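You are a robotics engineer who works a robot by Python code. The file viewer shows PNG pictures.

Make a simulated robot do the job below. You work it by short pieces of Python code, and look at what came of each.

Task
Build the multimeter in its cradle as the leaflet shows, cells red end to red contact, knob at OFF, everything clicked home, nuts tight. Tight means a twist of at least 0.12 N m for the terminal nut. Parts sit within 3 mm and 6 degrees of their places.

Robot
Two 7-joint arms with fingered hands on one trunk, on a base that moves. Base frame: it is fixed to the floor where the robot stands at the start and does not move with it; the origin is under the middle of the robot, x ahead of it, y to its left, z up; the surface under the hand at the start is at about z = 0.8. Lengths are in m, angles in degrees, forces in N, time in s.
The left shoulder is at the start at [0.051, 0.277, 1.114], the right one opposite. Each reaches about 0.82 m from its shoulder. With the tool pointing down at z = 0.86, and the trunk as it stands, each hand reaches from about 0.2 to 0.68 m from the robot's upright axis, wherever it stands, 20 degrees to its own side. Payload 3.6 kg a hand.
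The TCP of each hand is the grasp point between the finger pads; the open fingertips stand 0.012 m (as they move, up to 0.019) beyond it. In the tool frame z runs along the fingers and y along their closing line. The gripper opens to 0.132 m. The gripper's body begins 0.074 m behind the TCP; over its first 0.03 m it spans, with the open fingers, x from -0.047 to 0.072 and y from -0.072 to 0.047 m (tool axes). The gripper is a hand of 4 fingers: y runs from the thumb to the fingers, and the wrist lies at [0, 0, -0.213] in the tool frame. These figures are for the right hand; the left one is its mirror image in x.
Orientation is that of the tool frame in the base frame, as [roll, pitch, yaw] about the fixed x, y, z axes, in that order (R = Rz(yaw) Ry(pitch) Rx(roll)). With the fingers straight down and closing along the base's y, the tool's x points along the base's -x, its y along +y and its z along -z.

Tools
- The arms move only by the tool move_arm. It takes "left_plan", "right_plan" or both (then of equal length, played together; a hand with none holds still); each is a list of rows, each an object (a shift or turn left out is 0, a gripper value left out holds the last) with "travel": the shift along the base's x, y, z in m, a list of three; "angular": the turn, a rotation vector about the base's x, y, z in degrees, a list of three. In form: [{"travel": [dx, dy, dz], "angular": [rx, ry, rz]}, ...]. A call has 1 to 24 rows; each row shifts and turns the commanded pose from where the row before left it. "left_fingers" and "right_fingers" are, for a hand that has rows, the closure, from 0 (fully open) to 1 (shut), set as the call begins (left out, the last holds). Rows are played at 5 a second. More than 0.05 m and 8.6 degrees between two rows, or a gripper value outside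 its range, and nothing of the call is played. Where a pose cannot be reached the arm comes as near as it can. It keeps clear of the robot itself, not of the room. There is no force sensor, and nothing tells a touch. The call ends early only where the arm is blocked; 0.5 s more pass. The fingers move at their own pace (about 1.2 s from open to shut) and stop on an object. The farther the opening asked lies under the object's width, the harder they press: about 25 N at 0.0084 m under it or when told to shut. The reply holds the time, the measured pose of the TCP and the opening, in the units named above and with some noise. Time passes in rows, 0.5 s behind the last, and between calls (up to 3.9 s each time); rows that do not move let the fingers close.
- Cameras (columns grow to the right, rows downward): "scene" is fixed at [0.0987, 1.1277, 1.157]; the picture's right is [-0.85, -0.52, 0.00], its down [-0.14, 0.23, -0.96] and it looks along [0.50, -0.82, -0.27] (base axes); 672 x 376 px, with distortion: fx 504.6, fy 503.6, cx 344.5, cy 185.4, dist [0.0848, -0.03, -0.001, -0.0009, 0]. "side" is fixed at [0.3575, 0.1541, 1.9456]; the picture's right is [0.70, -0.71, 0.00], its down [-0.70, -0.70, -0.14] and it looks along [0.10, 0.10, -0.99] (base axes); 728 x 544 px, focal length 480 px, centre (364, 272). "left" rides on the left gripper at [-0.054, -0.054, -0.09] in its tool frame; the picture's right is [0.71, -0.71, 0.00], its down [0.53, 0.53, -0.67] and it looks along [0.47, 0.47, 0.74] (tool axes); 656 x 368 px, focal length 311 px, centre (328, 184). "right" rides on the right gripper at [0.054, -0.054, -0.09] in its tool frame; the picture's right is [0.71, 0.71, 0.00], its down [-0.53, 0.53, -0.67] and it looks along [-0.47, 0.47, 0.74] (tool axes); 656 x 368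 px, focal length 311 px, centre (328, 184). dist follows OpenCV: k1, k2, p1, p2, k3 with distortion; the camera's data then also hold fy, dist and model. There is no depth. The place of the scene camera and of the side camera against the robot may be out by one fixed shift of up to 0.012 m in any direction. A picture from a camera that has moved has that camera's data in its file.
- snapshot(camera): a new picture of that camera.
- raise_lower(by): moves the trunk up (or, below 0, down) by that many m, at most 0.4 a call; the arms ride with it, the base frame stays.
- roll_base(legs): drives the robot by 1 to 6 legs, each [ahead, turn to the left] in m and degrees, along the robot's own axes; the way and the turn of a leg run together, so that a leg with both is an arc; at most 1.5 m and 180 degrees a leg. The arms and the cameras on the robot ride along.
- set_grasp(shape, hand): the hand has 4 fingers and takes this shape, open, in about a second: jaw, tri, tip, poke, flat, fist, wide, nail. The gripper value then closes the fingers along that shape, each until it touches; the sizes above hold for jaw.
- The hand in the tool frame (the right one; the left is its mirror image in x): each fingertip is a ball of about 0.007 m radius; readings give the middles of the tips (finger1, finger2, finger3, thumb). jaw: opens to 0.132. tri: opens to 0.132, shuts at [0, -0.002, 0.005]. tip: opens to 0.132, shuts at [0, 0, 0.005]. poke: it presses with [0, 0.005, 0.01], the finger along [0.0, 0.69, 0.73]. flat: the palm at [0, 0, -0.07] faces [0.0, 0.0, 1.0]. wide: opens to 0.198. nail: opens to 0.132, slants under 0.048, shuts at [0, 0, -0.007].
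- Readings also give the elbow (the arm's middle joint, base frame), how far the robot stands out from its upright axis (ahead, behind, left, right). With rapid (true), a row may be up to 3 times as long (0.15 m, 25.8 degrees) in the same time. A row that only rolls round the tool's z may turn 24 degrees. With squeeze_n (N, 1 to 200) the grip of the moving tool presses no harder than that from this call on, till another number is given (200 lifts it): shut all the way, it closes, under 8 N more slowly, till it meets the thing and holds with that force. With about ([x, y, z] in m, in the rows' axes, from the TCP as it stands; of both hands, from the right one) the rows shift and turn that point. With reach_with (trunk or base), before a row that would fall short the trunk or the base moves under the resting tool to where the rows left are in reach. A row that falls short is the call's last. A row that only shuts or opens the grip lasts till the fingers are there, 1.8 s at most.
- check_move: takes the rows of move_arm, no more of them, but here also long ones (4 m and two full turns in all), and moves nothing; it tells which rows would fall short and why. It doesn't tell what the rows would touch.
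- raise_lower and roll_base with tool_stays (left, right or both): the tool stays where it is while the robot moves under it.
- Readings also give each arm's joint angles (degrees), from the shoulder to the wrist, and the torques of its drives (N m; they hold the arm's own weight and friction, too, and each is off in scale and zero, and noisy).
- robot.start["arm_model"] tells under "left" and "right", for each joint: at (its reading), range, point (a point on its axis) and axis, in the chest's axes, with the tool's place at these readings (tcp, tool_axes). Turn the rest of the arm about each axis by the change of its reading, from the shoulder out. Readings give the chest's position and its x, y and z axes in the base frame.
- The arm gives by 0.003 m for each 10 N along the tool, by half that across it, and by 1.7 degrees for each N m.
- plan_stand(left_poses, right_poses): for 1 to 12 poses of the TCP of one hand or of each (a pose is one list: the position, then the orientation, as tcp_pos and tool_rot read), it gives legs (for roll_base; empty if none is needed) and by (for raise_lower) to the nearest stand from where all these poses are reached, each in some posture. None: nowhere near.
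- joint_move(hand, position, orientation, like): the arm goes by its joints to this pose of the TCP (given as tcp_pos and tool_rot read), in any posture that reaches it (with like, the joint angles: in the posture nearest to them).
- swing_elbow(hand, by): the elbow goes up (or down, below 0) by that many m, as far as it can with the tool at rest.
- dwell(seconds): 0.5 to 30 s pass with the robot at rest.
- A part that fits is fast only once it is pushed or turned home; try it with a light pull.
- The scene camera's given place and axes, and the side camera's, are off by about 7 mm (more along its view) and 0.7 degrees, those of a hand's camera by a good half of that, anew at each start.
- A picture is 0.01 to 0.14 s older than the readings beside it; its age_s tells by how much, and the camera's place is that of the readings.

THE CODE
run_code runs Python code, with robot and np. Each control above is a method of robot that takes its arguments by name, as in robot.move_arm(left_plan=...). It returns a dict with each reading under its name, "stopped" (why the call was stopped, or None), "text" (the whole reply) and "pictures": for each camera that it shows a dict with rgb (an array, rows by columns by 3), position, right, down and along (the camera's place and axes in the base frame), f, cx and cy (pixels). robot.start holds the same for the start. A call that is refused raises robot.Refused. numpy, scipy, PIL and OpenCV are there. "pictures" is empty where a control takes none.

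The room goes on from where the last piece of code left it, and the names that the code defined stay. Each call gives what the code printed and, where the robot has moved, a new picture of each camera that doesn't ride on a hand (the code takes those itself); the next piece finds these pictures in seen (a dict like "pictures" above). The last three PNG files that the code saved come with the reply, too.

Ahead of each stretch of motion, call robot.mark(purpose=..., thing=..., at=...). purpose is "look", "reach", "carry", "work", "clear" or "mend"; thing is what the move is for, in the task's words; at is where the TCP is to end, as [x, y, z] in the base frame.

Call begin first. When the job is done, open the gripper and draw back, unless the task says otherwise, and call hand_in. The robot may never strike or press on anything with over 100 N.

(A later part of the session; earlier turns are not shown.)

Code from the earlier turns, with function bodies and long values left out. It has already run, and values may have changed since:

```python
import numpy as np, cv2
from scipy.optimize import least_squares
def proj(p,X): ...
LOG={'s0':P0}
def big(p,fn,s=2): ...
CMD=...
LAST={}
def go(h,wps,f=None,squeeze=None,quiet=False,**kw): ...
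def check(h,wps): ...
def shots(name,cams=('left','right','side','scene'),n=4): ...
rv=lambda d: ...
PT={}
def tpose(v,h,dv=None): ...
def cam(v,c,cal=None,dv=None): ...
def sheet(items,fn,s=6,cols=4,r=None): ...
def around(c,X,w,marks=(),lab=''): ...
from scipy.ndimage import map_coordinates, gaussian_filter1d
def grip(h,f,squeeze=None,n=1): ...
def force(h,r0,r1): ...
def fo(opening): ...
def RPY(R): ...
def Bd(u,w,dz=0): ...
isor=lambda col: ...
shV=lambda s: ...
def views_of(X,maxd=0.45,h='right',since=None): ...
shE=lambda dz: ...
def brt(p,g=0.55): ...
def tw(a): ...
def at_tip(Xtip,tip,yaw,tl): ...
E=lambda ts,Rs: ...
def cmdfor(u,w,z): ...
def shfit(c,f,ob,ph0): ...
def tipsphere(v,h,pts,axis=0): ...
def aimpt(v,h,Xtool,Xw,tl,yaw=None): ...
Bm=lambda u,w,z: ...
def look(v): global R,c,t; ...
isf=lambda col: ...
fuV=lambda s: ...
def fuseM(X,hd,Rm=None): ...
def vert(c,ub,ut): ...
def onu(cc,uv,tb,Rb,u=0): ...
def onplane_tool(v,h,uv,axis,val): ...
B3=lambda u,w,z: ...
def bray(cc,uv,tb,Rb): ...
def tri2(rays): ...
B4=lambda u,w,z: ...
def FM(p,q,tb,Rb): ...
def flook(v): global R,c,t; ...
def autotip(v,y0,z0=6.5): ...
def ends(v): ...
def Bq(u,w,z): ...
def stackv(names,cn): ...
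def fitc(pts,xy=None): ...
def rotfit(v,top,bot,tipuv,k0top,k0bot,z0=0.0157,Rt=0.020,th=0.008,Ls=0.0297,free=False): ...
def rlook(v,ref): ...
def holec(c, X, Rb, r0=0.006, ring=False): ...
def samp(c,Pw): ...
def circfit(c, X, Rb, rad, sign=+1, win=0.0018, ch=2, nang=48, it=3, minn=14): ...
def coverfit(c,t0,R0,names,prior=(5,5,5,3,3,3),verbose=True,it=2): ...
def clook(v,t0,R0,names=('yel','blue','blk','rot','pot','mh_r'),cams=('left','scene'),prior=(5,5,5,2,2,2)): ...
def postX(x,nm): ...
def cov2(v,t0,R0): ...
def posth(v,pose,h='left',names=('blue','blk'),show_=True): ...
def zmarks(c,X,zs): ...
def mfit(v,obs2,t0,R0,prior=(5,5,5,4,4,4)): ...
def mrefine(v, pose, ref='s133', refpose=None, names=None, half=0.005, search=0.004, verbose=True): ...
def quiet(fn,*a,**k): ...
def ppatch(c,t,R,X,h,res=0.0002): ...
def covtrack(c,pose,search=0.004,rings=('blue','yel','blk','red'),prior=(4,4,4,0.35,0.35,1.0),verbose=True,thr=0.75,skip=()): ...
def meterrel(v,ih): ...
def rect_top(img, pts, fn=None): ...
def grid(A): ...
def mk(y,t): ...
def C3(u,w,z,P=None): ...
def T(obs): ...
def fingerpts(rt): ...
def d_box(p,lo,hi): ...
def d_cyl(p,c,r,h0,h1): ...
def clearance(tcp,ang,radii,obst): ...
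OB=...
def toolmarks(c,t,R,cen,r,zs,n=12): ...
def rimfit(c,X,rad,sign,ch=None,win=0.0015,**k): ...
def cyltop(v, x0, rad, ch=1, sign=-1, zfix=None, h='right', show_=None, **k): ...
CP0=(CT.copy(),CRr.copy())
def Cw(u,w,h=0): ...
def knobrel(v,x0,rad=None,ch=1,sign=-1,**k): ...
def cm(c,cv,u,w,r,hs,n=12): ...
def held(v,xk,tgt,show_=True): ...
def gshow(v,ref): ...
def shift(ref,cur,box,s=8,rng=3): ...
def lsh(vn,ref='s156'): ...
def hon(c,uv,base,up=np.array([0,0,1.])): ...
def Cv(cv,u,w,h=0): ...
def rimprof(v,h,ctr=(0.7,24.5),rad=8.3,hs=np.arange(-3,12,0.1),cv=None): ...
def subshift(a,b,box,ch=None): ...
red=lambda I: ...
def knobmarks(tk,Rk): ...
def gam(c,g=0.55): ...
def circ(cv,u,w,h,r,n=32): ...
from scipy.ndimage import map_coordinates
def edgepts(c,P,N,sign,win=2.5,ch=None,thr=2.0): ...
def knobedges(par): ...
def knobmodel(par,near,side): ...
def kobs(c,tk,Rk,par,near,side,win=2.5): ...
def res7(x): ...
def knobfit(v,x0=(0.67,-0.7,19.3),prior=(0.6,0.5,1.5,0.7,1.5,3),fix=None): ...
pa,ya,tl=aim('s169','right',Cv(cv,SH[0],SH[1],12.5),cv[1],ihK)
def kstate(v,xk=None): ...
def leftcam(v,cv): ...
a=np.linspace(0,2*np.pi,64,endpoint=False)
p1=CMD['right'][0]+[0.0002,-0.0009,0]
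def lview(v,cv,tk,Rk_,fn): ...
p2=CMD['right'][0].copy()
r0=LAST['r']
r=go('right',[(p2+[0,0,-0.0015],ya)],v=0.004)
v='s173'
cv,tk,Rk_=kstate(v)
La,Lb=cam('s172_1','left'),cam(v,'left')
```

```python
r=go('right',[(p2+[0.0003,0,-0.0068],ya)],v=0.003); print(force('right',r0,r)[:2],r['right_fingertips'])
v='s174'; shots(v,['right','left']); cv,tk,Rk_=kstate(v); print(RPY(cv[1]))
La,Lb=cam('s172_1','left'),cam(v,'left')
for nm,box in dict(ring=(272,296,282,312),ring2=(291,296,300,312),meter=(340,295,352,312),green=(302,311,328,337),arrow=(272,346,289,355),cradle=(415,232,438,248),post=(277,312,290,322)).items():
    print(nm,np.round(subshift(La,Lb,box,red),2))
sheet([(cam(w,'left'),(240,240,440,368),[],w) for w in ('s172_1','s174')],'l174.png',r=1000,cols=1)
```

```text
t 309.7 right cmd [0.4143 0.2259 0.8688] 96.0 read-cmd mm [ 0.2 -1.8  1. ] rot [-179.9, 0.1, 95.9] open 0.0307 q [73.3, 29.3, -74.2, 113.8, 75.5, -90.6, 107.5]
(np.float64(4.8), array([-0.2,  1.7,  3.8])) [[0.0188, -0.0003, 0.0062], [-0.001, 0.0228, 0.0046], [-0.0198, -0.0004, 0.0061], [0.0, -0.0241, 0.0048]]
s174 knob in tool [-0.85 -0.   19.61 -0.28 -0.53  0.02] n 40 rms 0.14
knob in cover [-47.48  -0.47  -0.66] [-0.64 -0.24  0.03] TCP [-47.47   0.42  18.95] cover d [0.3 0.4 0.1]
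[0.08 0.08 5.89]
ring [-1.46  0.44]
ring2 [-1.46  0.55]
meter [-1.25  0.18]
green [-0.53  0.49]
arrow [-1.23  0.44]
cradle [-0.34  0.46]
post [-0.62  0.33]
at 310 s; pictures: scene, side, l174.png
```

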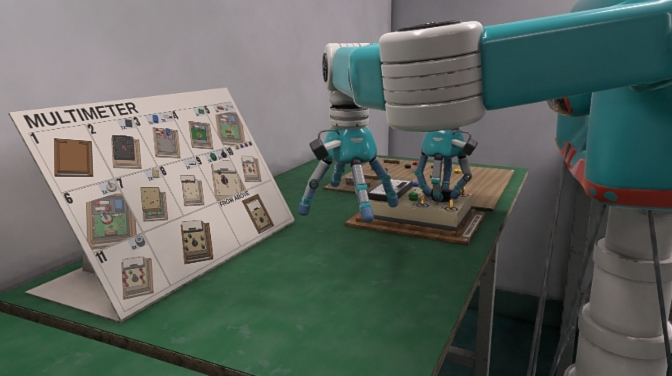

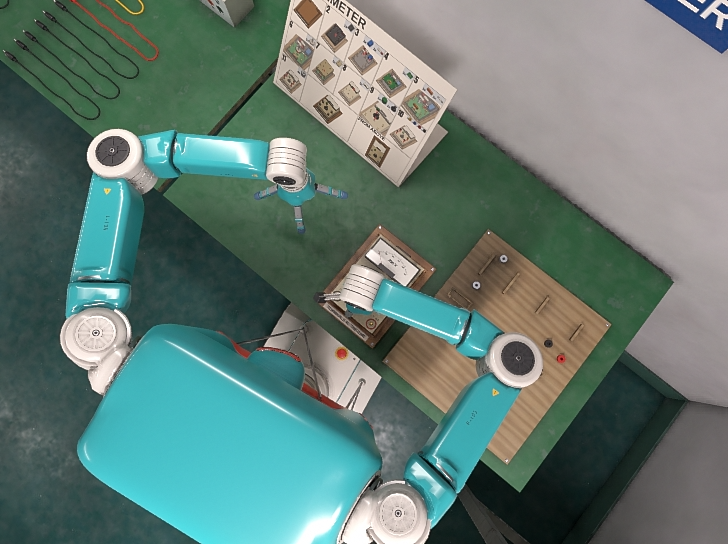

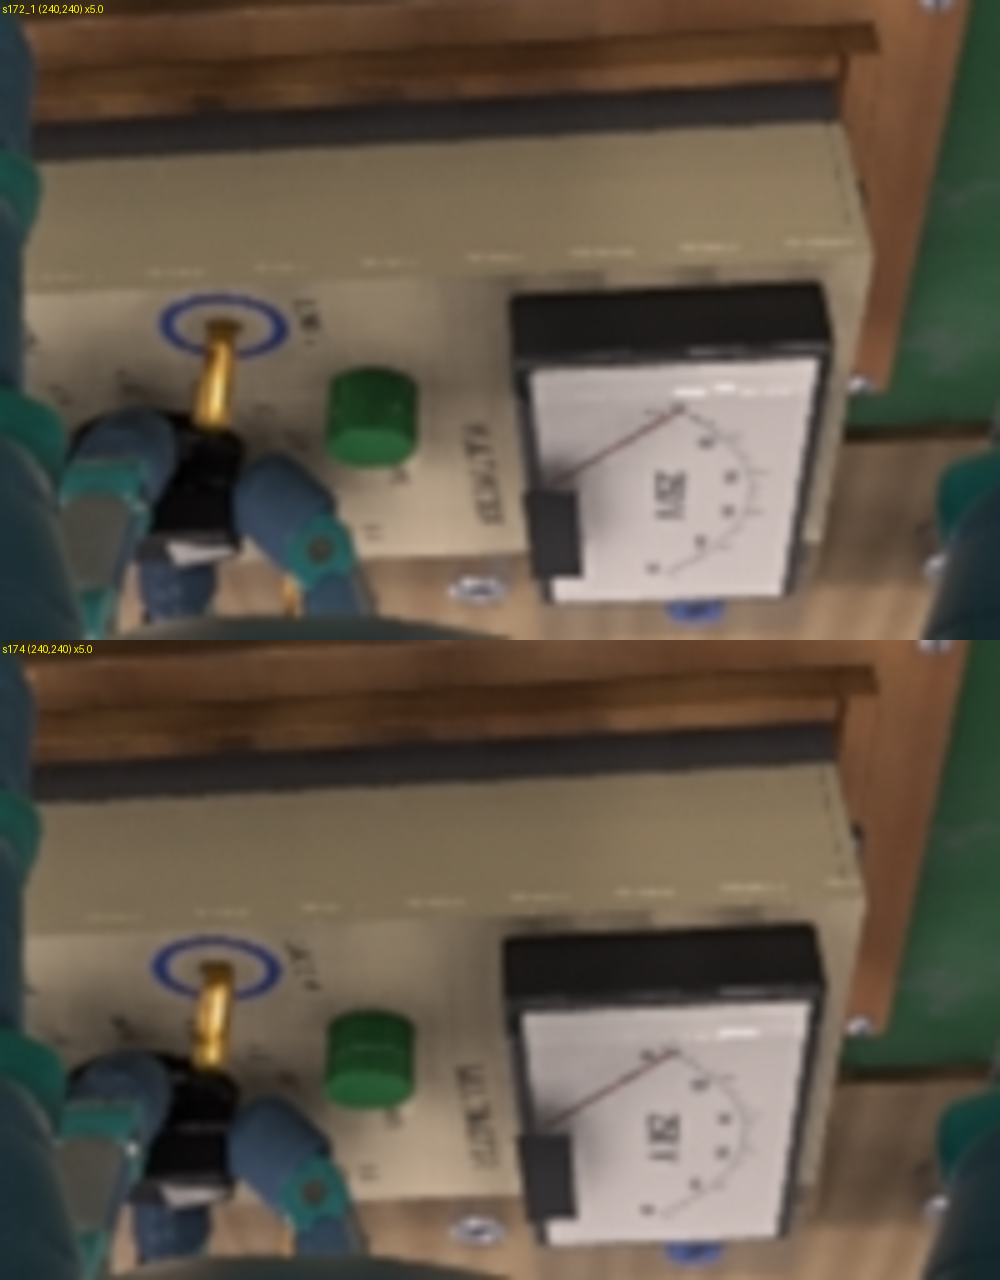

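```python
print(LAST['r'].keys()); print(LAST['r']['text'][:1500])
prev=None
for v in LOG:
    r=LOG[v].get('r')
    if not r: continue
    s=(r.get('right_hand shape') or r.get('right_shape') or r.get('right_grasp'), r.get('left_shape'))
    tp=np.array(r['right_fingertips'])*1000
    if abs(tp[0,0])>70 and abs(tp[1,1])<40: print(v,s,np.round(tp[:,[0,2]][[0,2]].ravel()),np.round(tp[:,[1,2]][[1,3]].ravel(),1),np.round(r['right_tcp_pos'],4))
```

```text
0.2004 0.8356]
s28 ('tip', 'tip') [ 77.   3. -78.   2.] [ 18.3   4.8 -14.6   3.5] [0.5183 0.2002 0.8461]
s29 ('tip', 'tip') [ 75.   4. -77.   3.] [ 16.1   3.6 -16.    4.2] [0.5193 0.2021 0.8302]
s30 ('tip', 'tip') [ 82.   1. -83.   1.] [ 18.2   5.6 -16.6   6. ] [0.5196 0.2    0.8328]
s31 ('tip', 'tip') [ 96.  -9. -95.  -9.] [ 22.8   5.1 -23.8   5. ] [0.5188 0.2008 0.8445]
s32 ('tip', 'tip') [ 76.   2. -75.   4.] [ 3.5  3.6 -2.3  4.1] [0.5189 0.2016 0.84  ]
s33 ('tip', 'tip') [ 91.  -5. -94.  -8.] [ 20.    5.5 -18.1   4.2] [0.5189 0.2003 0.83  ]
s34 ('tip', 'tip') [ 90.  -5. -93.  -6.] [ 18.4   4.9 -18.1   4.2] [0.5191 0.199  0.8334]
s35 ('tip', 'tip') [ 95.  -9. -96. -10.] [ 22.2   5.1 -23.    4.4] [0.4327 0.0416 0.8491]
s36 ('tip', 'tip') [ 92.  -6. -96. -10.] [ 20.2   5.5 -19.7   5.5] [0.4338 0.0432 0.8185]
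s37 ('tip', 'tip') [ 89.  -2. -88.  -3.] [ 12.4   5.1 -12.5   4.9] [0.5302 0.2628 0.8442]
s38 ('tip', 'tip') [ 89.  -2. -88.  -3.] [ 12.4   5.1 -12.5   4.9] [0.5282 0.2607 0.828 ]
s39 ('tip', 'tip') [ 89.  -2. -88.  -3.] [ 12.4   5.1 -12.5   4.9] [0.5275 0.2602 0.8288]
s40 ('tip', 'tip') [ 93.  -6. -93.  -7.] [ 16.    5.7 -16.    5.8] [0.5283 0.2594 0.846 ]
s41 ('tip', 'tip') [ 94.  -9. -93.  -8.] [ 3.9  5.  -3.7  5.5] [0.5294 0.2567 0.841 ]
s42 ('tip', 'tip') [ 75.   4. -76.   4.] [ 3.9  5.  -2.8  4.1] [0.5286 0.2567 0.837 ]
s43 ('tip', 'tip') [ 92.  -6. -92.  -7.] [ 10.8   5.7 -12.5   4.5] [0.5299 0.257  0.8268]
s44 ('tip', 'tip') [ 88.  -3. -89.  -4.] [ 10.8   5.7 -12.5   4.5] [0.5301 0.2559 0.8313]
s45 ('tip', 'tip') [ 86.  -2. -88.  -3.] [ 10.8   5.7 -12.5   4.5] [0.5293 0.2562 0.8425]
s46 ('tip', 'tip') [ 86.  -2. -88.  -3.] [ 10.8   5.7 -12.5   4.5] [0.5294 0.2564 0.8294]
s47 ('tip', 'tip') [ 87.  -3. -88.  -3.] [ 11.6   4.8 -10.6   4.5] [0.5297 0.258  0.8252]
s48 ('tip', 'tip') [ 89.  -3. -87.  -2.] [ 11.    5.4 -12.5   4.7] [0.5281 0.2578 0.8301]
s49 ('tip', 'tip') [ 92.  -6. -94.  -7.] [ 15.7   5.  -14.7   5.2] [ 0.5961 -0.0719  0.8532]
s50 ('tip', 'tip') [ 92.  -6. -94.  -7.] [ 17.3   4.8 -18.2   6.7] [ 0.5976 -0.0735  0.8203]
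s51 ('tip', 'tip') [ 88.  -2. -92.  -5.] [ 12.5   5.5 -10.4   5.8] [0.5002 0.2579 0.8474]
s52 ('tip', 'tip') [ 88.  -2. -92.  -5.] [ 12.5   5.5 -10.4   5.8] [0.5002 0.2605 0.8265]
s53 ('tip', 'tip') [ 88.  -2. -92.  -5.] [ 12.4   5.4 -10.4   5.8] [0.5    0.2605 0.8263]
s54 ('tip', 'tip') [ 97. -10. -92.  -5.] [ 15.7   5.7 -15.    6. ] [0.5003 0.2507 0.8959]
s70 ('tip', 'tip') [ 96.  -9. -93.  -7.] [ 20.6   4.7 -20.1   5.7] [0.3829 0.2177 0.8535]
s71 ('tip', 'tip') [ 96. -10. -93.  -7.] [ 20.6   4.7 -20.1   5.7] [0.3825 0.2179 0.8398]
s72 ('tip', 'tip') [ 96. -10. -92.  -6.] [ 20.6   4.7 -20.1   5.7] [0.3761 0.2188 0.8415]
s73_0 ('tip', 'tip') [ 94.  -7. -92.  -6.] [ 18.1   5.1 -17.8   5.1] [0.3796 0.2173 0.8409]
s73_1 ('tip', 'tip') [ 94.  -7. -92.  -6.] [ 15.1   4.6 -17.2   5.1] [0.3815 0.2183 0.8393]
s74 ('tip', 'tip') [ 96.  -8. -94.  -8.] [ 11.6   3.6 -13.9   4.8] [0.3889 0.2191 0.8437]
s74b ('tip', 'tip') [ 96.  -8. -94.  -8.] [ 11.6   3.6 -13.9   4.8] [0.3889 0.2191 0.8437]
s75 ('tip', 'tip') [ 90.  -3. -96. -10.] [ 12.5   4.9 -12.8   4.6] [0.3885 0.2189 0.8398]
s76 ('tip', 'tip') [ 90.  -3. -96. -10.] [ 12.5   4.9 -12.8   4.6] [0.3855 0.2195 0.8378]
s77 ('tip', 'tip') [ 90.  -3. -96. -10.] [ 12.5   4.9 -12.8   4.6] [0.386  0.2186 0.8369]
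s78 ('tip', 'tip') [ 90.  -3. -96. -10.] [ 12.5   4.9 -12.8   4.6] [0.3859 0.2171 0.8364]
s79 ('tip', 'tip') [ 90.  -3. -96. -10.] [ 12.5   4.9 -11.5   4.4] [0.3927 0.2193 0.8473]
s80 ('tip', 'tip') [ 90.  -3. -96. -10.] [ 12.5   4.9 -13.8   5.6] [0.3871 0.2182 0.841 ]
s81 ('tip', 'tip') [ 90.  -3. -96. -10.] [ 12.5   4.9 -13.8   5.6] [0.3933 0.2209 0.8398]
s82 ('tip', 'tip') [ 90.  -3. -96. -10.] [ 12.5   4.9 -14.    6. ] [0.3863 0.2191 0.8396]
s83 ('tip', 'tip') [ 92.  -5. -97.  -9.] [ 4.9  5.6 -4.6  6.4] [0.3833 0.2183 0.8509]
s84 ('tip', 'tip') [ 78.   2. -79.   3.] [ 3.5  5.2 -3.1  4.5] [0.3848 0.2181 0.8456]
s85 ('tip', 'tip') [ 96.  -9. -90.  -5.] [ 13.7   4.9 -14.5   4.9] [ 0.5541 -0.0933  0.8419]
s86 ('tip', 'tip') [ 96.  -9. -90.  -5.] [ 13.7   4.9 -14.5   4.9] [ 0.5524 -0.0943  0.824 ]
s87 ('tip', 'tip') [ 90.  -4. -88.  -4.] [ 7.   4.8 -8.1  4.5] [ 0.5525 -0.0943  0.8242]
s88 ('tip', 'tip') [ 83.  -0. -85.   0.] [ 7.   4.8 -8.1  4.5] [ 0.5525 -0.0944  0.8472]
s89 ('tip', 'tip') [ 83.  -0. -85.   0.] [ 7.   4.8 -8.1  4.5] [0.4661 0.2034 0.8495]
s90 ('tip', 'tip') [ 83.  -0. -85.   0.] [ 7.   4.8 -8.1  4.5] [0.4664 0.2055 0.8391]
s91 ('tip', 'tip') [ 83.  -0. -85.   0.] [ 4.3  3.5 -5.6  5.5] [0.4652 0.2035 0.8431]
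s92 ('tip', 'tip') [ 83.  -0. -85.   0.] [ 4.3  3.5 -5.4  4.1] [0.4655 0.2014 0.8419]
s92b ('tip', 'tip') [ 83.  -0. -85.   0.] [ 4.3  3.5 -5.4  4.1] [0.4655 0.2014 0.8419]
s93 ('tip', 'tip') [ 83.  -0. -85.   0.] [ 3.1  3.4 -4.3  3.4] [0.4651 0.2023 0.8479]
s94 ('tip', 'tip') [ 95.  -8. -94.  -7.] [ 30.    6.6 -31.1   5.2] [0.4312 0.1983 0.8498]
s95 ('tip', 'tip') [ 95.  -8. -94.  -7.] [ 29.6   4.6 -29.    4.8] [0.431  0.1972 0.8397]
s96 ('tip', 'tip') [ 95.  -8. -94.  -7.] [ 28.    4.4 -29.2   4.4] [0.4306 0.1977 0.8374]
s97 ('tip', 'tip') [ 95.  -8. -94.  -7.] [ 26.9   3.9 -28.8   5.1] [0.431  0.1973 0.837 ]
s98 ('tip', 'tip') [ 95.  -9. -94.  -7.] [ 32.7   5.2 -30.8   6. ] [0.4321 0.1968 0.8533]
s99 ('tip', 'tip') [ 95.  -9. -94.  -7.] [ 30.6   5.1 -29.9   5.6] [0.454  0.2142 0.8698]
s100 ('tip', 'tip') [ 96.  -8. -92.  -6.] [ 25.8   5.6 -27.5   5.1] [0.4373 0.2037 0.8466]
s101 ('tip', 'tip') [ 96.  -8. -92.  -6.] [ 21.1   4.  -24.9   4.3] [0.4367 0.2049 0.8377]
s102 ('tip', 'tip') [ 95.  -9. -92.  -7.] [ 27.9   4.8 -28.7   4.5] [0.4373 0.2031 0.8415]
s103 ('tip', 'tip') [ 95.  -9. -92.  -7.] [ 27.6   4.2 -28.7   4.5] [0.4387 0.2045 0.8388]
s104 ('tip', 'tip') [ 91.  -5. -96.  -9.] [ 14.9   5.7 -13.5   5.1] [0.4664 0.2051 0.8466]
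s105 ('tip', 'tip') [ 91.  -5. -96.  -9.] [ 14.9   5.7 -13.5   5.1] [0.4664 0.2051 0.8466]
s106 ('tip', 'tip') [ 92.  -7. -95.  -7.] [ 7.9  5.8 -6.7  5.1] [0.4659 0.2047 0.8371]
s107 ('tip', 'tip') [ 83.  -0. -83.  -0.] [ 4.3  4.2 -4.3  3.8] [0.466  0.2043 0.8402]
s146 ('tip', 'tip') [ 94.  -8. -91.  -5.] [ 16.1   3.6 -20.6   4.4] [0.6757 0.0551 0.8489]
s147 ('tip', 'tip') [ 97.  -9. -91.  -5.] [ 22.1   4.4 -21.3   4.6] [0.6773 0.057  0.8189]
s148 ('tip', 'tip') [ 91.  -4. -92.  -5.] [ 12.7   3.7 -11.7   3.9] [0.6781 0.0573 0.8175]
s149 ('tip', 'tip') [ 77.   4. -84.   0.] [ 12.7   3.7 -11.7   3.9] [0.6792 0.0567 0.8412]
s150 ('tip', 'tip') [ 76.   4. -84.   0.] [ 12.7   3.7 -11.7   3.9] [0.4604 0.2534 0.8788]
s151 ('tip', 'tip') [ 76.   4. -84.   0.] [ 12.7   3.7 -11.7   3.9] [0.4626 0.2542 0.8727]
s152 ('tip', 'tip') [ 76.   4. -84.   0.] [ 12.7   3.7 -11.7   3.9] [0.4613 0.2543 0.8678]
s153 ('tip', 'tip') [ 76.   4. -84.   0.] [ 12.7   3.7 -11.7   3.9] [0.4602 0.2547 0.8631]
s154 ('tip', 'tip') [ 76.   4. -84.   0.] [ 12.7   3.7 -10.7   3.9] [0.4601 0.2549 0.8628]
s155 ('tip', 'tip') [ 76.   4. -84.   0.] [ 12.    3.4 -11.7   3.7] [0.4622 0.2549 0.8661]
s156 ('tip', 'tip') [ 76.   4. -84.   0.] [ 12.    3.4 -11.7   3.7] [0.4617 0.2537 0.8728]
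s157 ('tip', 'tip') [ 76.   4. -84.   0.] [ 12.9   3.6 -11.7   3.7] [0.4609 0.2544 0.8652]
s158 ('tip', 'tip') [ 76.   4. -84.   0.] [ 12.9   3.6 -11.2   4.1] [0.4612 0.255  0.8634]
s159 ('tip', 'tip') [ 76.   4. -84.   0.] [ 12.9   3.6 -11.2   4.1] [0.4612 0.2554 0.863 ]
s160 ('tip', 'tip') [ 94. -10. -88.  -3.] [ 17.8   4.9 -18.5   4.5] [0.4619 0.2536 0.8834]
s161 ('tip', 'tip') [ 94. -10. -88.  -3.] [ 17.8   4.9 -18.5   4.5] [0.4619 0.2536 0.8834]
s162 ('tip', 'tip') [ 95.  -8. -93.  -6.] [ 8.4  6.1 -6.   5.5] [0.4619 0.2532 0.8802]
s163 ('tip', 'tip') [ 80.   2. -82.   1.] [ 4.   4.9 -2.4  5. ] [0.4617 0.2541 0.8781]
s164 ('tip', 'tip') [ 77.   3. -81.   2.] [ 4.   4.9 -1.8  3.7] [0.4616 0.2541 0.8779]
s165 ('tip', 'tip') [ 77.   3. -81.   2.] [ 4.   4.9 -2.   4.7] [0.4621 0.2536 0.8804]
s165b ('tip', 'tip') [ 77.   3. -81.   2.] [ 4.   4.9 -2.   4.7] [0.4621 0.2536 0.8804]
at 310 s; pictures: none, as the robot has not moved
```

```python
def cylob(u,w,r,h): 
    def f(p):
        d=np.c_[np.hypot(p[:,0]-u,p[:,1]-w)-r,p[:,2]-h]
        return np.linalg.norm(np.clip(d,0,None),axis=1)+np.minimum(d.max(1),0)
    return f
def boxob(lo,hi):
    lo,hi=np.array(lo,float),np.array(hi,float)
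    def f(p):
        d=np.maximum(lo-p,p-hi); return np.linalg.norm(np.clip(d,0,None),axis=1)+np.minimum(d.max(1),0)
    return f
OB2={'meter':OB['meter'],'green':cylob(1,24.5,8.4,13.1),'skirt':cylob(-48,0,19.1,5.2),'bar':boxob([-67,-7,0],[-28,7,22])}
POST={'blue':(-25,50),'yel':(-25,-50),'blk':(-80,50),'red':(-80,-50)}
for n_,(u,w) in POST.items():
    print(n_,[(an,clearance((u,w,13),an,[[15,21]]*4,OB2)) for an in (0,15,30,45,60,75)])
print({k:np.round(PT[k],4) for k in PT if k.startswith(('col','nut'))})
pH=np.r_[PT['colB'][:2],0.848]+[-0.0005,0.002,0]
p=CMD['right'][0].copy()
wps=[(p+[0,0,0.036],96),(np.array([0.50,0.11,0.903]),75),(pH+[0,0,0.02],55),(pH,50)]
print(check('right',wps))
```

```text
blue [(0, (np.float64(1.7), 'bar')), (15, (np.float64(1.7), 'green')), (30, (np.float64(-3.9), 'green')), (45, (np.float64(-6.0), 'green')), (60, (np.float64(-4.2), 'green')), (75, (np.float64(1.3), 'green'))]
yel [(0, (np.float64(1.7), 'bar')), (15, (np.float64(2.3), 'bar')), (30, (np.float64(4.6), 'skirt')), (45, (np.float64(6.7), 'skirt')), (60, (np.float64(10.9), 'skirt')), (75, (np.float64(7.0), 'bar'))]
blk [(0, (np.float64(7.3), 'bar')), (15, (np.float64(3.0), 'bar')), (30, (np.float64(5.3), 'bar')), (45, (np.float64(9.0), 'skirt')), (60, (np.float64(12.3), 'skirt')), (75, (np.float64(15.0), 'bar'))]
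red [(0, (np.float64(7.3), 'bar')), (15, (np.float64(15.0), 'bar')), (30, (np.float64(12.3), 'skirt')), (45, (np.float64(9.0), 'skirt')), (60, (np.float64(5.3), 'bar')), (75, (np.float64(3.0), 'bar'))]
{'nutA': array([0.4885, 0.0413, 0.8158]), 'nutC': array([0.7214, 0.0591, 0.8158]), 'nutB': array([0.63  , 0.0606, 0.8157]), 'colB': array([0.5588, 0.0116, 0.8116]), 'nutD': array([ 0.6121, -0.1184,  0.8168]), 'colK': array([ 0.6513, -0.1531,  0.8112]), 'colR': array([ 0.6461, -0.197 ,  0.8119]), 'colY': array([ 0.5093, -0.1666,  0.8113])}
every row is in reach
at 310 s; pictures: scene, side
```

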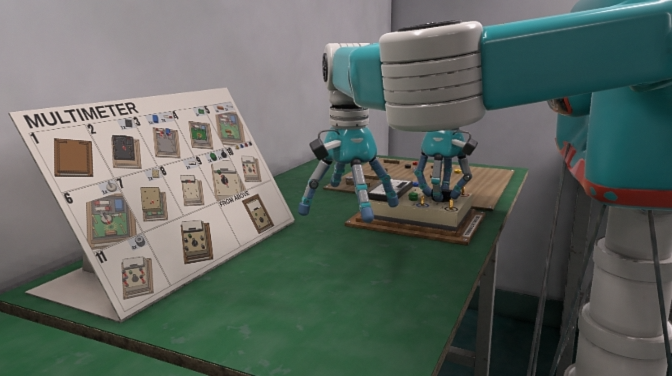

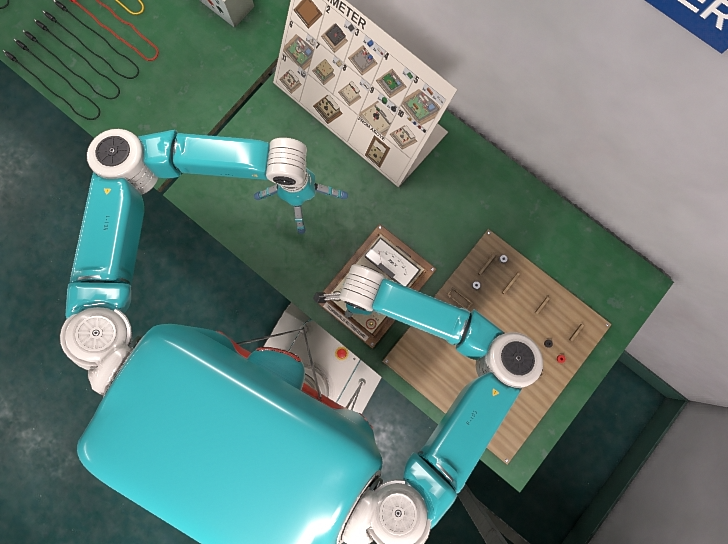

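```python
robot.mark(purpose='clear',thing='black knob',at=list(p+[0,0,0.036]))
r=go('right',[(p+[0,0,0.002],96)],f=fo(0.046),n=1)
robot.mark(purpose='reach',thing='blue collar',at=[float(pH[0]),float(pH[1]),0.817])
r=go('right',wps,blend=0.015)
shots('s175')
big(cam('s175','right'),'a175.png',2)
sheet([(cam('s175','left'),(240,240,440,368),[],'l'),around(cam('s175','side'),CP0[0],60,[],'side')],'l175.png',r=800,cols=2)
```

```text
t 310.4 right cmd [0.4143 0.2259 0.8708] 96.0 read-cmd mm [ 1.2 -2.4 -1. ] rot [-179.8, 0.2, 95.9] open 0.0366 q [73.3, 29.2, -74.2, 113.6, 75.6, -90.6, 107.4]
t 313.0 right cmd [0.5583 0.0136 0.848 ] 50.0 read-cmd mm [-1.  -2.4 -0.8] rot [179.9, 0.1, 50.0] open 0.0454 q [57.7, 65.9, -65.7, 112.4, 78.1, -81.4, 114.1]
at 313 s; pictures: scene, side, a175.png, l175.png
```

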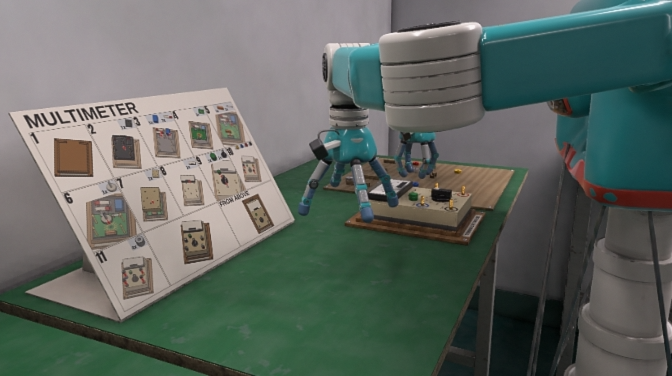

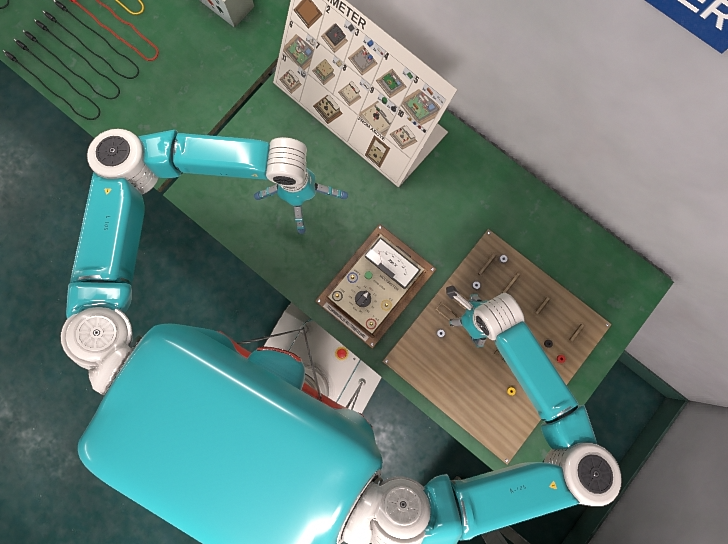

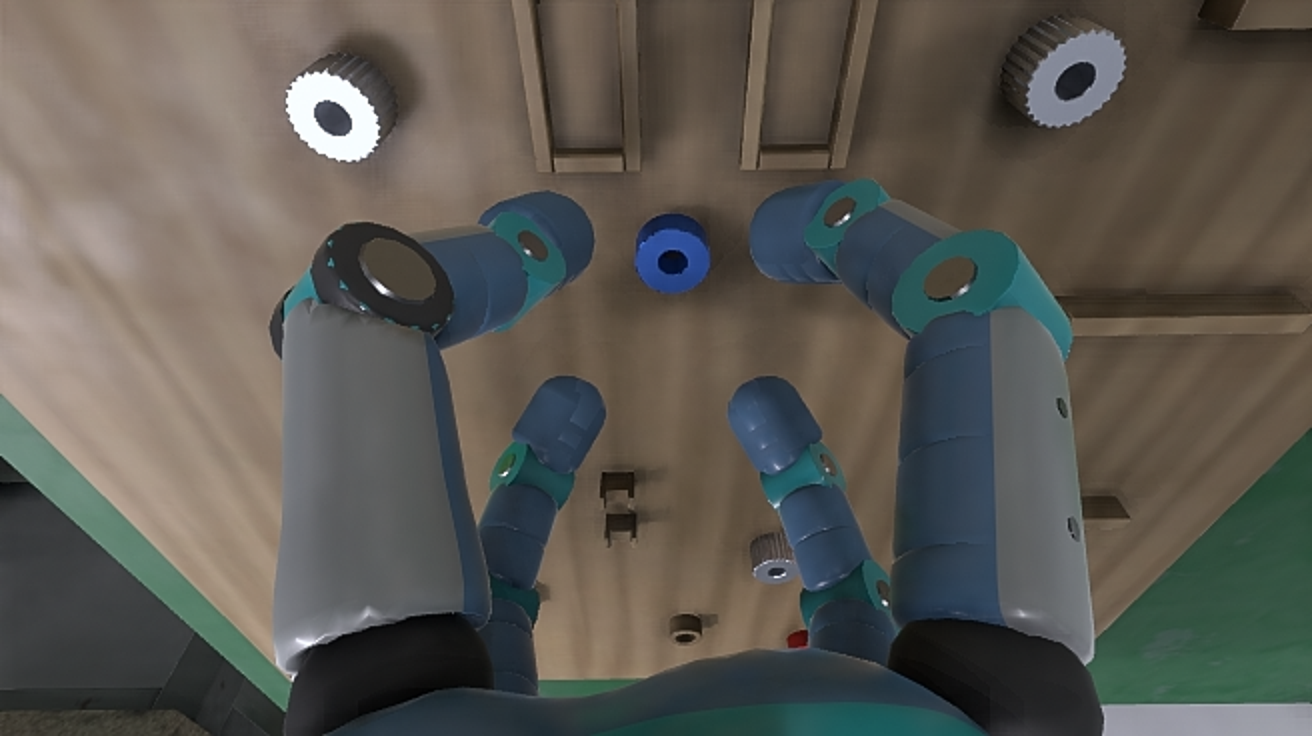

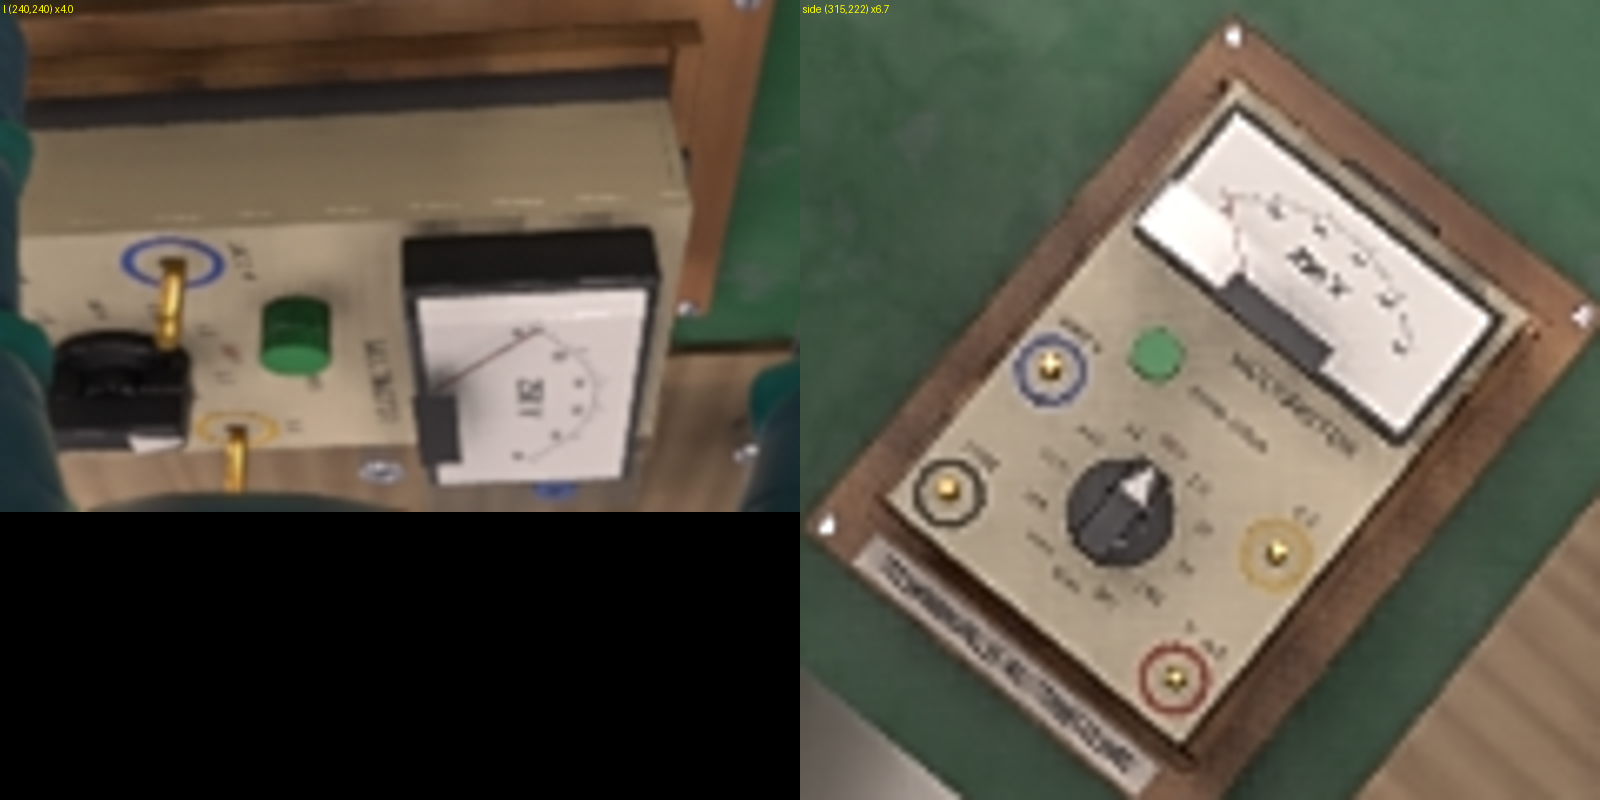

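```python
def edges_rgb(c,P,N,win=2.5,thr=3.0):
    I=c['rgb'].astype(float); out=[]
    for i,(p,tn) in enumerate(zip(P,N)):
        u=proj(c,p); tg=proj(c,p+tn*1e-4)-u; tg/=np.linalg.norm(tg); n=np.array([-tg[1],tg[0]])
        s=np.linspace(-win,win,41); q=u+s[:,None]*n
        if q.min()<1 or q[:,0].max()>I.shape[1]-2 or q[:,1].max()>I.shape[0]-2: continue
        v=np.stack([np.mean([map_coordinates(I[...,ch],[(q+k*tg)[:,1],(q+k*tg)[:,0]],order=1) for k in (-0.6,0,0.6)],0) for ch in range(3)],1)
        v=gaussian_filter1d(v,0.35/(s[1]-s[0]),axis=0); d=np.linalg.norm(np.gradient(v,s,axis=0),axis=1); k=d[3:-3].argmax()+3
        if d[k]<thr or k in (3,37): continue
        w=np.clip(d-0.5*d[k],0,None)*(np.abs(s-s[k])<1.1); out.append((i,u+n*(w@s/w.sum()),n))
    return out
def ringmodel(c,X,Rb,Ro,Ri,H,parts):
    d=Rb.T@(c['position']-X); a0=np.arctan2(d[1],d[0]); P=[];N=[];G=[]
    def add(r,z,A,g):
        for a in a0+np.radians(A): P.append([r*np.cos(a),r*np.sin(a),z]); N.append([-np.sin(a),np.cos(a),0]); G.append(g)
    for g,A in parts.items():
        add(*{'bore':(Ri,0),'top':(Ro,0),'bot':(Ro,-H)}[g],A,g)
    return np.array(P)/1000,np.array(N),G
FULL={'bore':np.arange(0,360,12),'top':np.arange(0,360,8),'bot':np.arange(-60,61,8)}
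def ringfit(c,X,Rb,dims,parts=FULL,free=(0,1),wins=(4,2.5,1.8),prior=None,verbose=True):
    """X: centre of the top face; x=[dx,dy,dz,Ro,Ri,H,tx,ty]"""
    x=np.r_[0,0,0,dims,0,0].astype(float); x0=x.copy(); free=list(free)
    def pts(x):
        Rr=Rb@rv(np.r_[x[6:8],0]); P,N,G=ringmodel(c,X,Rb,*x[3:6],parts); return X+Rb@x[:3]/1000+P@Rr.T,N@Rr.T,G
    for win in wins:
        P,N,G=pts(x); o=edges_rgb(c,P,N,win); I=[i for i,_,_ in o]; U=np.array([u for _,u,_ in o]); Nn=np.array([n for _,_,n in o])
        def res(y):
            z=x.copy(); z[free]=y; e=((proj(c,pts(z)[0][I])-U)*Nn).sum(1)/0.3
            return np.r_[e,[(z[k]-x0[k])/s for k,s in (prior or {}).items()]]
        f=least_squares(res,x[free],loss='cauchy'); x[free]=f.x
    e=f.fun[:len(o)]*0.3
    if verbose: print('ringfit',np.round(x,2),'n',len(o),'med',round(np.median(np.abs(e)),2))
    return X+Rb@x[:3]/1000,x,pts(x)[0]
c=cam('s175','right'); t,R=tpose('s175','right'); print('true-cmd',np.round((t-CMD['right'][0])*1000,2))
X,x,P=ringfit(c,np.r_[PT['colB'][:2],0.8113],np.eye(3),(9,3.5,7.5),free=(0,1,3,4,5)); print(X)
items=[around(c,X,30,[P],'colB')]
for n_ in ('nutA','nutB'):
    Xn,xn,Pn=ringfit(c,np.r_[PT[n_][:2],0.8158],np.eye(3),(9,3.5,12),free=(0,1,3,4,5)); print(n_,Xn); items.append(around(c,Xn,40,[Pn],n_))
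sheet(items,'k175.png',r=550,cols=3)
```

```text
true-cmd [-0.75 -2.39 -0.54]
ringfit [ 0.31 -0.73  0.    8.97  3.53  7.79  0.    0.  ] n 91 med 0.11
[0.5591 0.0109 0.8113]
ringfit [-0.22 -0.55  0.    8.61  3.51 12.46  0.    0.  ] n 91 med 0.19
nutA [0.4883 0.0408 0.8158]
ringfit [ 0.96 -0.    0.    8.59  3.51 12.01  0.    0.  ] n 91 med 0.23
nutB [0.631  0.0606 0.8158]
at 313 s; pictures: k175.png
```

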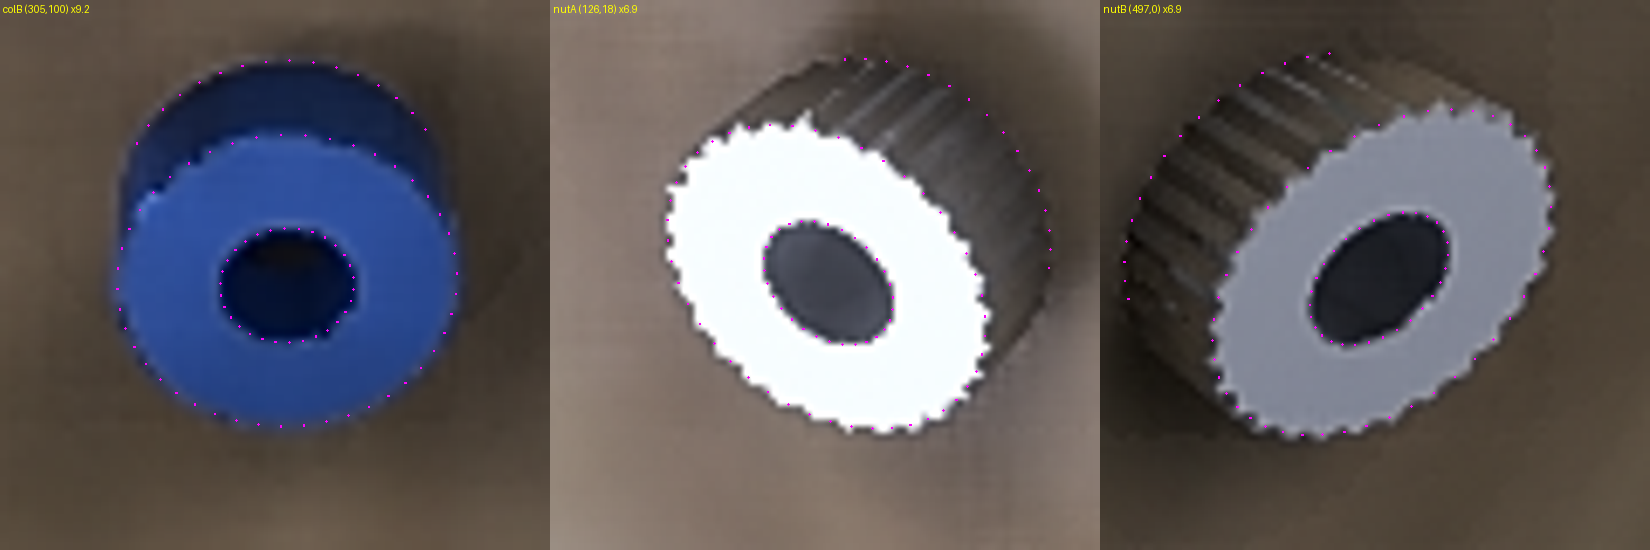

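```python
COL=(8.97,3.53,8.0); NUT=(8.6,3.51,12.0)
X,x,P=ringfit(c,np.r_[PT['colB'][:2],0.8118],np.eye(3),COL); print(X)
def togo(v,Xtop,ztcp,k=1.0):
    t,R=tpose(v,'right'); pc=LOG[v]['cmd']['right'][0]
    return np.r_[pc[:2]+k*(Xtop[:2]-t[:2]),ztcp]
pG=togo('s175',X,0.8183,0.8); print(pG)
r=go('right',[(pG,50)],f=fo(0.028),n=5); print(r['right_fingertips'])
shots('s176',['right'])
c=cam('s176','right'); t,R=tpose('s176','right')
X,x,P=ringfit(c,X,np.eye(3),COL,free=(0,1,2),prior={2:0.7}); print('collar top in tool',np.round(R.T@(X-t)*1000,2),'TCP above tray',round((t[2]-0.8038)*1000,1))
sheet([around(c,X,80,[P],'colB')],'k176.png',r=800)
```

```text
ringfit [ 0.27 -0.46  0.    8.97  3.53  8.    0.    0.  ] n 91 med 0.16
[0.5591 0.0112 0.8118]
[0.5595 0.0136 0.8183]
t 314.5 right cmd [0.5595 0.0136 0.8183] 50.0 read-cmd mm [ 1.2 -1.4 -0.5] rot [-180.0, 0.0, 50.0] open 0.0262 q [55.4, 63.7, -67.0, 109.7, 75.0, -79.0, 113.3]
[[0.0181, 0.0004, 0.0053], [0.0001, 0.0185, 0.005], [-0.0182, 0.0007, 0.0052], [0.0001, -0.019, 0.0062]]
ringfit [ 0.11  0.12 -0.25  8.97  3.53  8.    0.    0.  ] n 91 med 0.17
collar top in tool [-1.04  0.18  6.95] TCP above tray 14.7
at 314 s; pictures: scene, side, k176.png
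```

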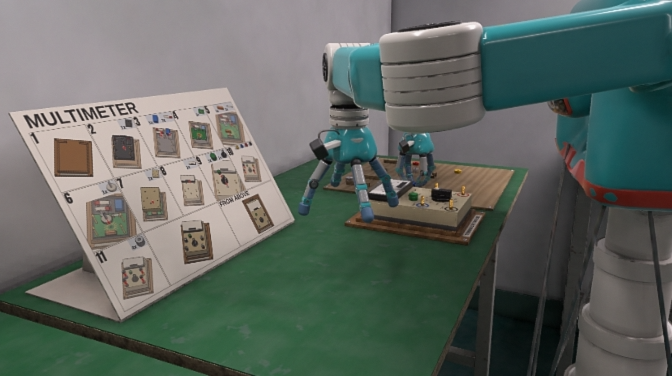

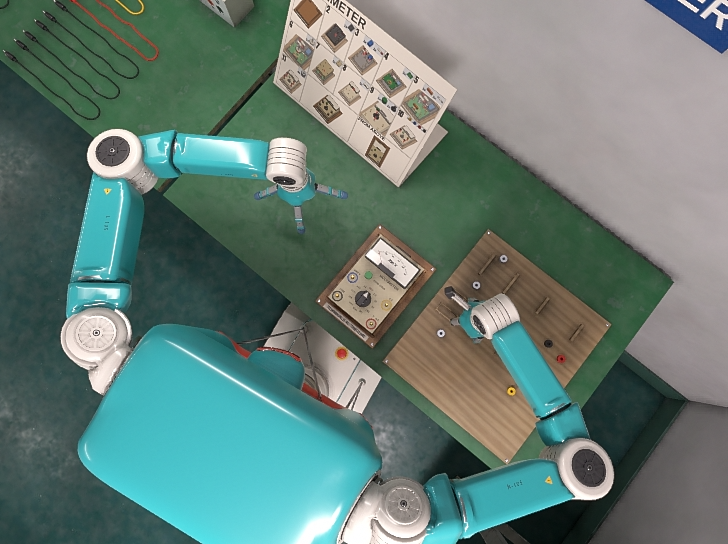

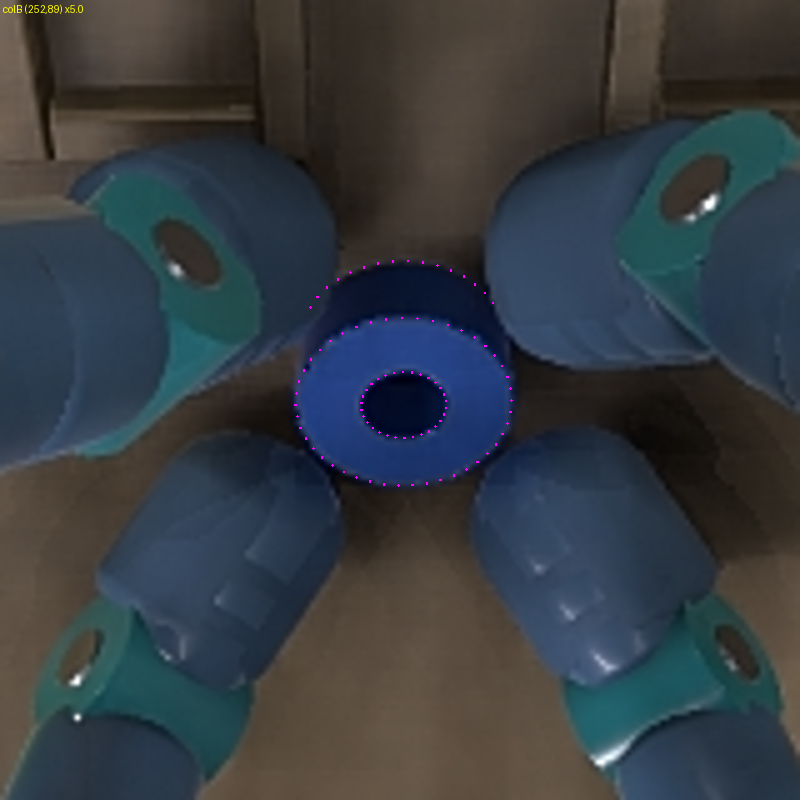

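```python
r0=LAST['r']
pG2=pG+R@np.array([-0.0006,0,0.0]); pG2[2]=pG[2]-0.0022
r=go('right',[(pG2,50)],n=1); print(force('right',r0,r)[:2],r['right_fingertips'])
r=grip('right',1.0,6)
shots('s177',['right'])
c=cam('s177','right'); t,R=tpose('s177','right')
HELD={'bore':np.arange(0,360,12),'top':np.r_[np.arange(-24,25,6),np.arange(66,115,6),np.arange(156,205,6),np.arange(246,295,6)],'bot':np.arange(-20,21,5)}
X2,x,P=ringfit(c,t+R@np.array([0,0,0.0045]),np.eye(3),COL,parts=HELD,free=(0,1,2),wins=(5,3,2),prior={0:0.7,1:0.7}); print('collar top in tool',np.round(R.T@(X2-t)*1000,2),'TCP above tray',round((t[2]-0.8038)*1000,1))
sheet([around(c,X,80,[P],'colB')],'k177.png',r=800)
```

```text
t 315.2 right cmd [0.5591 0.0131 0.8161] 50.0 read-cmd mm [ 2.1 -1.   1.7] rot [180.0, -0.2, 50.2] open 0.0295 q [55.3, 63.7, -67.0, 109.6, 75.0, -78.9, 113.0]
(np.float64(4.9), array([-1.3,  0.5,  5.7])) [[0.0194, 0.0, 0.0045], [-0.0001, 0.0195, 0.0045], [-0.02, 0.0012, 0.005], [0.0001, -0.0193, 0.0045]]
t 315.9 right cmd [0.5591 0.0131 0.8161] 50.0 read-cmd mm [ 1.8 -1.6  2.4] rot [180.0, -0.1, 50.2] open 0.014 q [55.4, 63.7, -66.9, 109.6, 75.1, -79.1, 113.1]
tips [[0.0145, 0.0, 0.0053], [-0.0002, 0.0143, 0.0053], [-0.0147, 0.0, 0.0052], [0.0007, -0.0126, 0.0057]]
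ringfit [ 0.42 -1.83 -3.96  8.97  3.53  8.    0.    0.  ] n 74 med 0.15
collar top in tool [-1.15  1.5   8.45] TCP above tray 15.4
at 316 s; pictures: scene, side, k177.png
```

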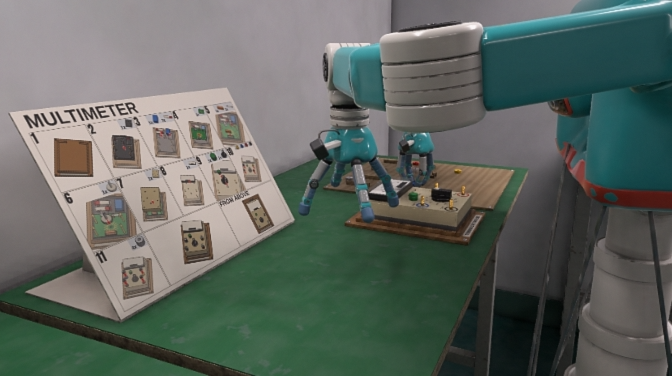

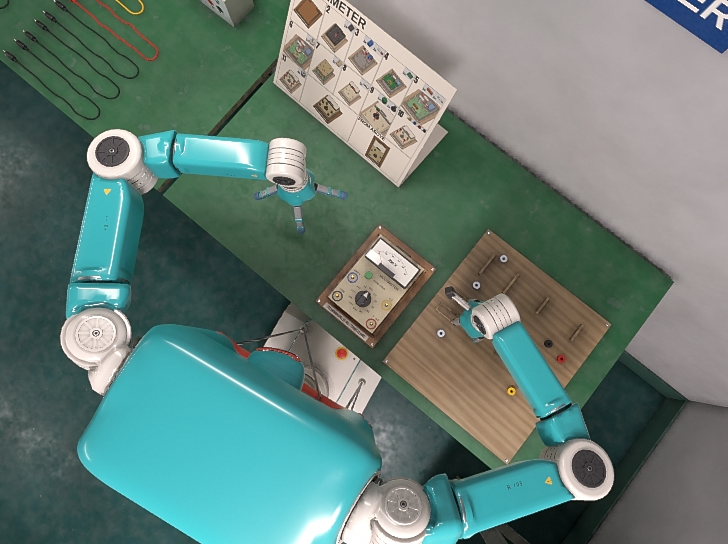

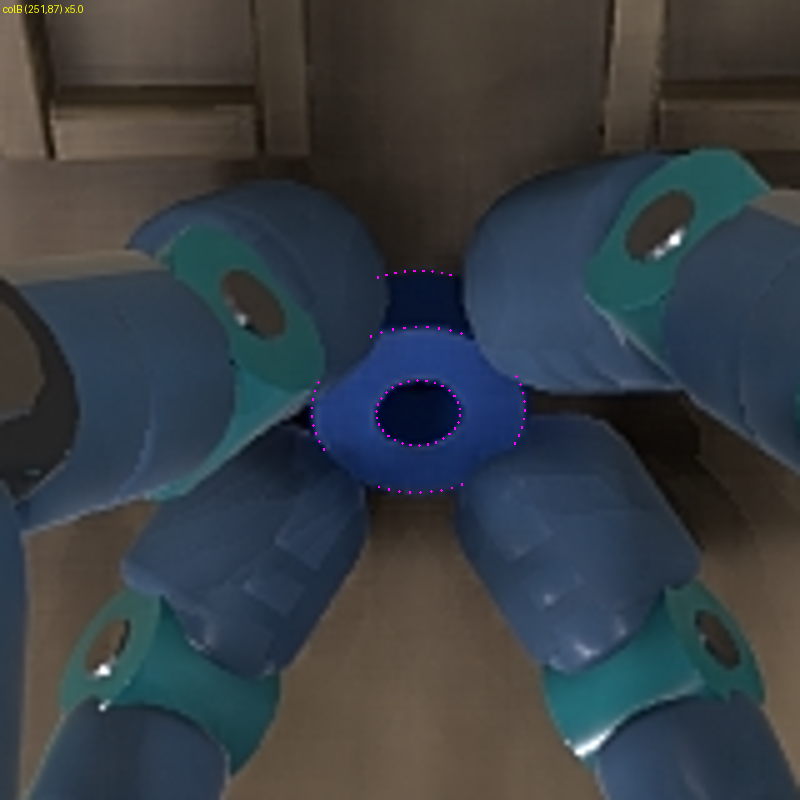

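```python
B0=Cw(-25,50,0)
robot.mark(purpose='carry',thing='blue collar',at=[float(B0[0]),float(B0[1]),0.866])
r=go('right',[(pG2+[0,0,0.016],50)],v=0.008); print(r['right_fingertips'])
shots('s178',['right'])
def heldring(v,dims,z0=7.0,fn=None,xy0=(0,0),parts=None):
    c=cam(v,'right'); t,R=tpose(v,'right'); Rb=R@np.diag([1,-1,-1.])
    X2,x,P=ringfit(c,t+R@np.array([xy0[0],xy0[1],z0])/1000,Rb,dims,parts=parts or HELD,free=(0,1,2,6,7),wins=(5,3,2),prior={0:0.5,1:0.5,6:3,7:3})
    xt=R.T@(X2-t)*1000; print(v,'top in tool',np.round(xt,2),'tilt',np.round(x[6:],1))
    if fn: sheet([around(c,X2,70,[P],v)],fn,r=700)
    return xt,x,P
xt,x,P=heldring('s178',COL,fn='k178.png')
```

```text
t 316.8 right cmd [0.5591 0.0131 0.8321] 50.0 read-cmd mm [ 1.8 -0.4 -1.9] rot [179.9, 0.1, 50.0] open 0.0133 q [56.3, 64.5, -66.2, 110.6, 76.3, -80.4, 113.5]
[[0.0133, 0.0, 0.0045], [-0.0002, 0.0128, 0.0052], [-0.0122, -0.0003, 0.0045], [0.0002, -0.0122, 0.0048]]
ringfit [-1.6  -2.09 -1.89  8.97  3.53  8.    0.86  1.31] n 73 med 0.25
s178 top in tool [-1.6   2.09  8.89] tilt [0.9 1.3]
at 317 s; pictures: scene, side, k178.png
```

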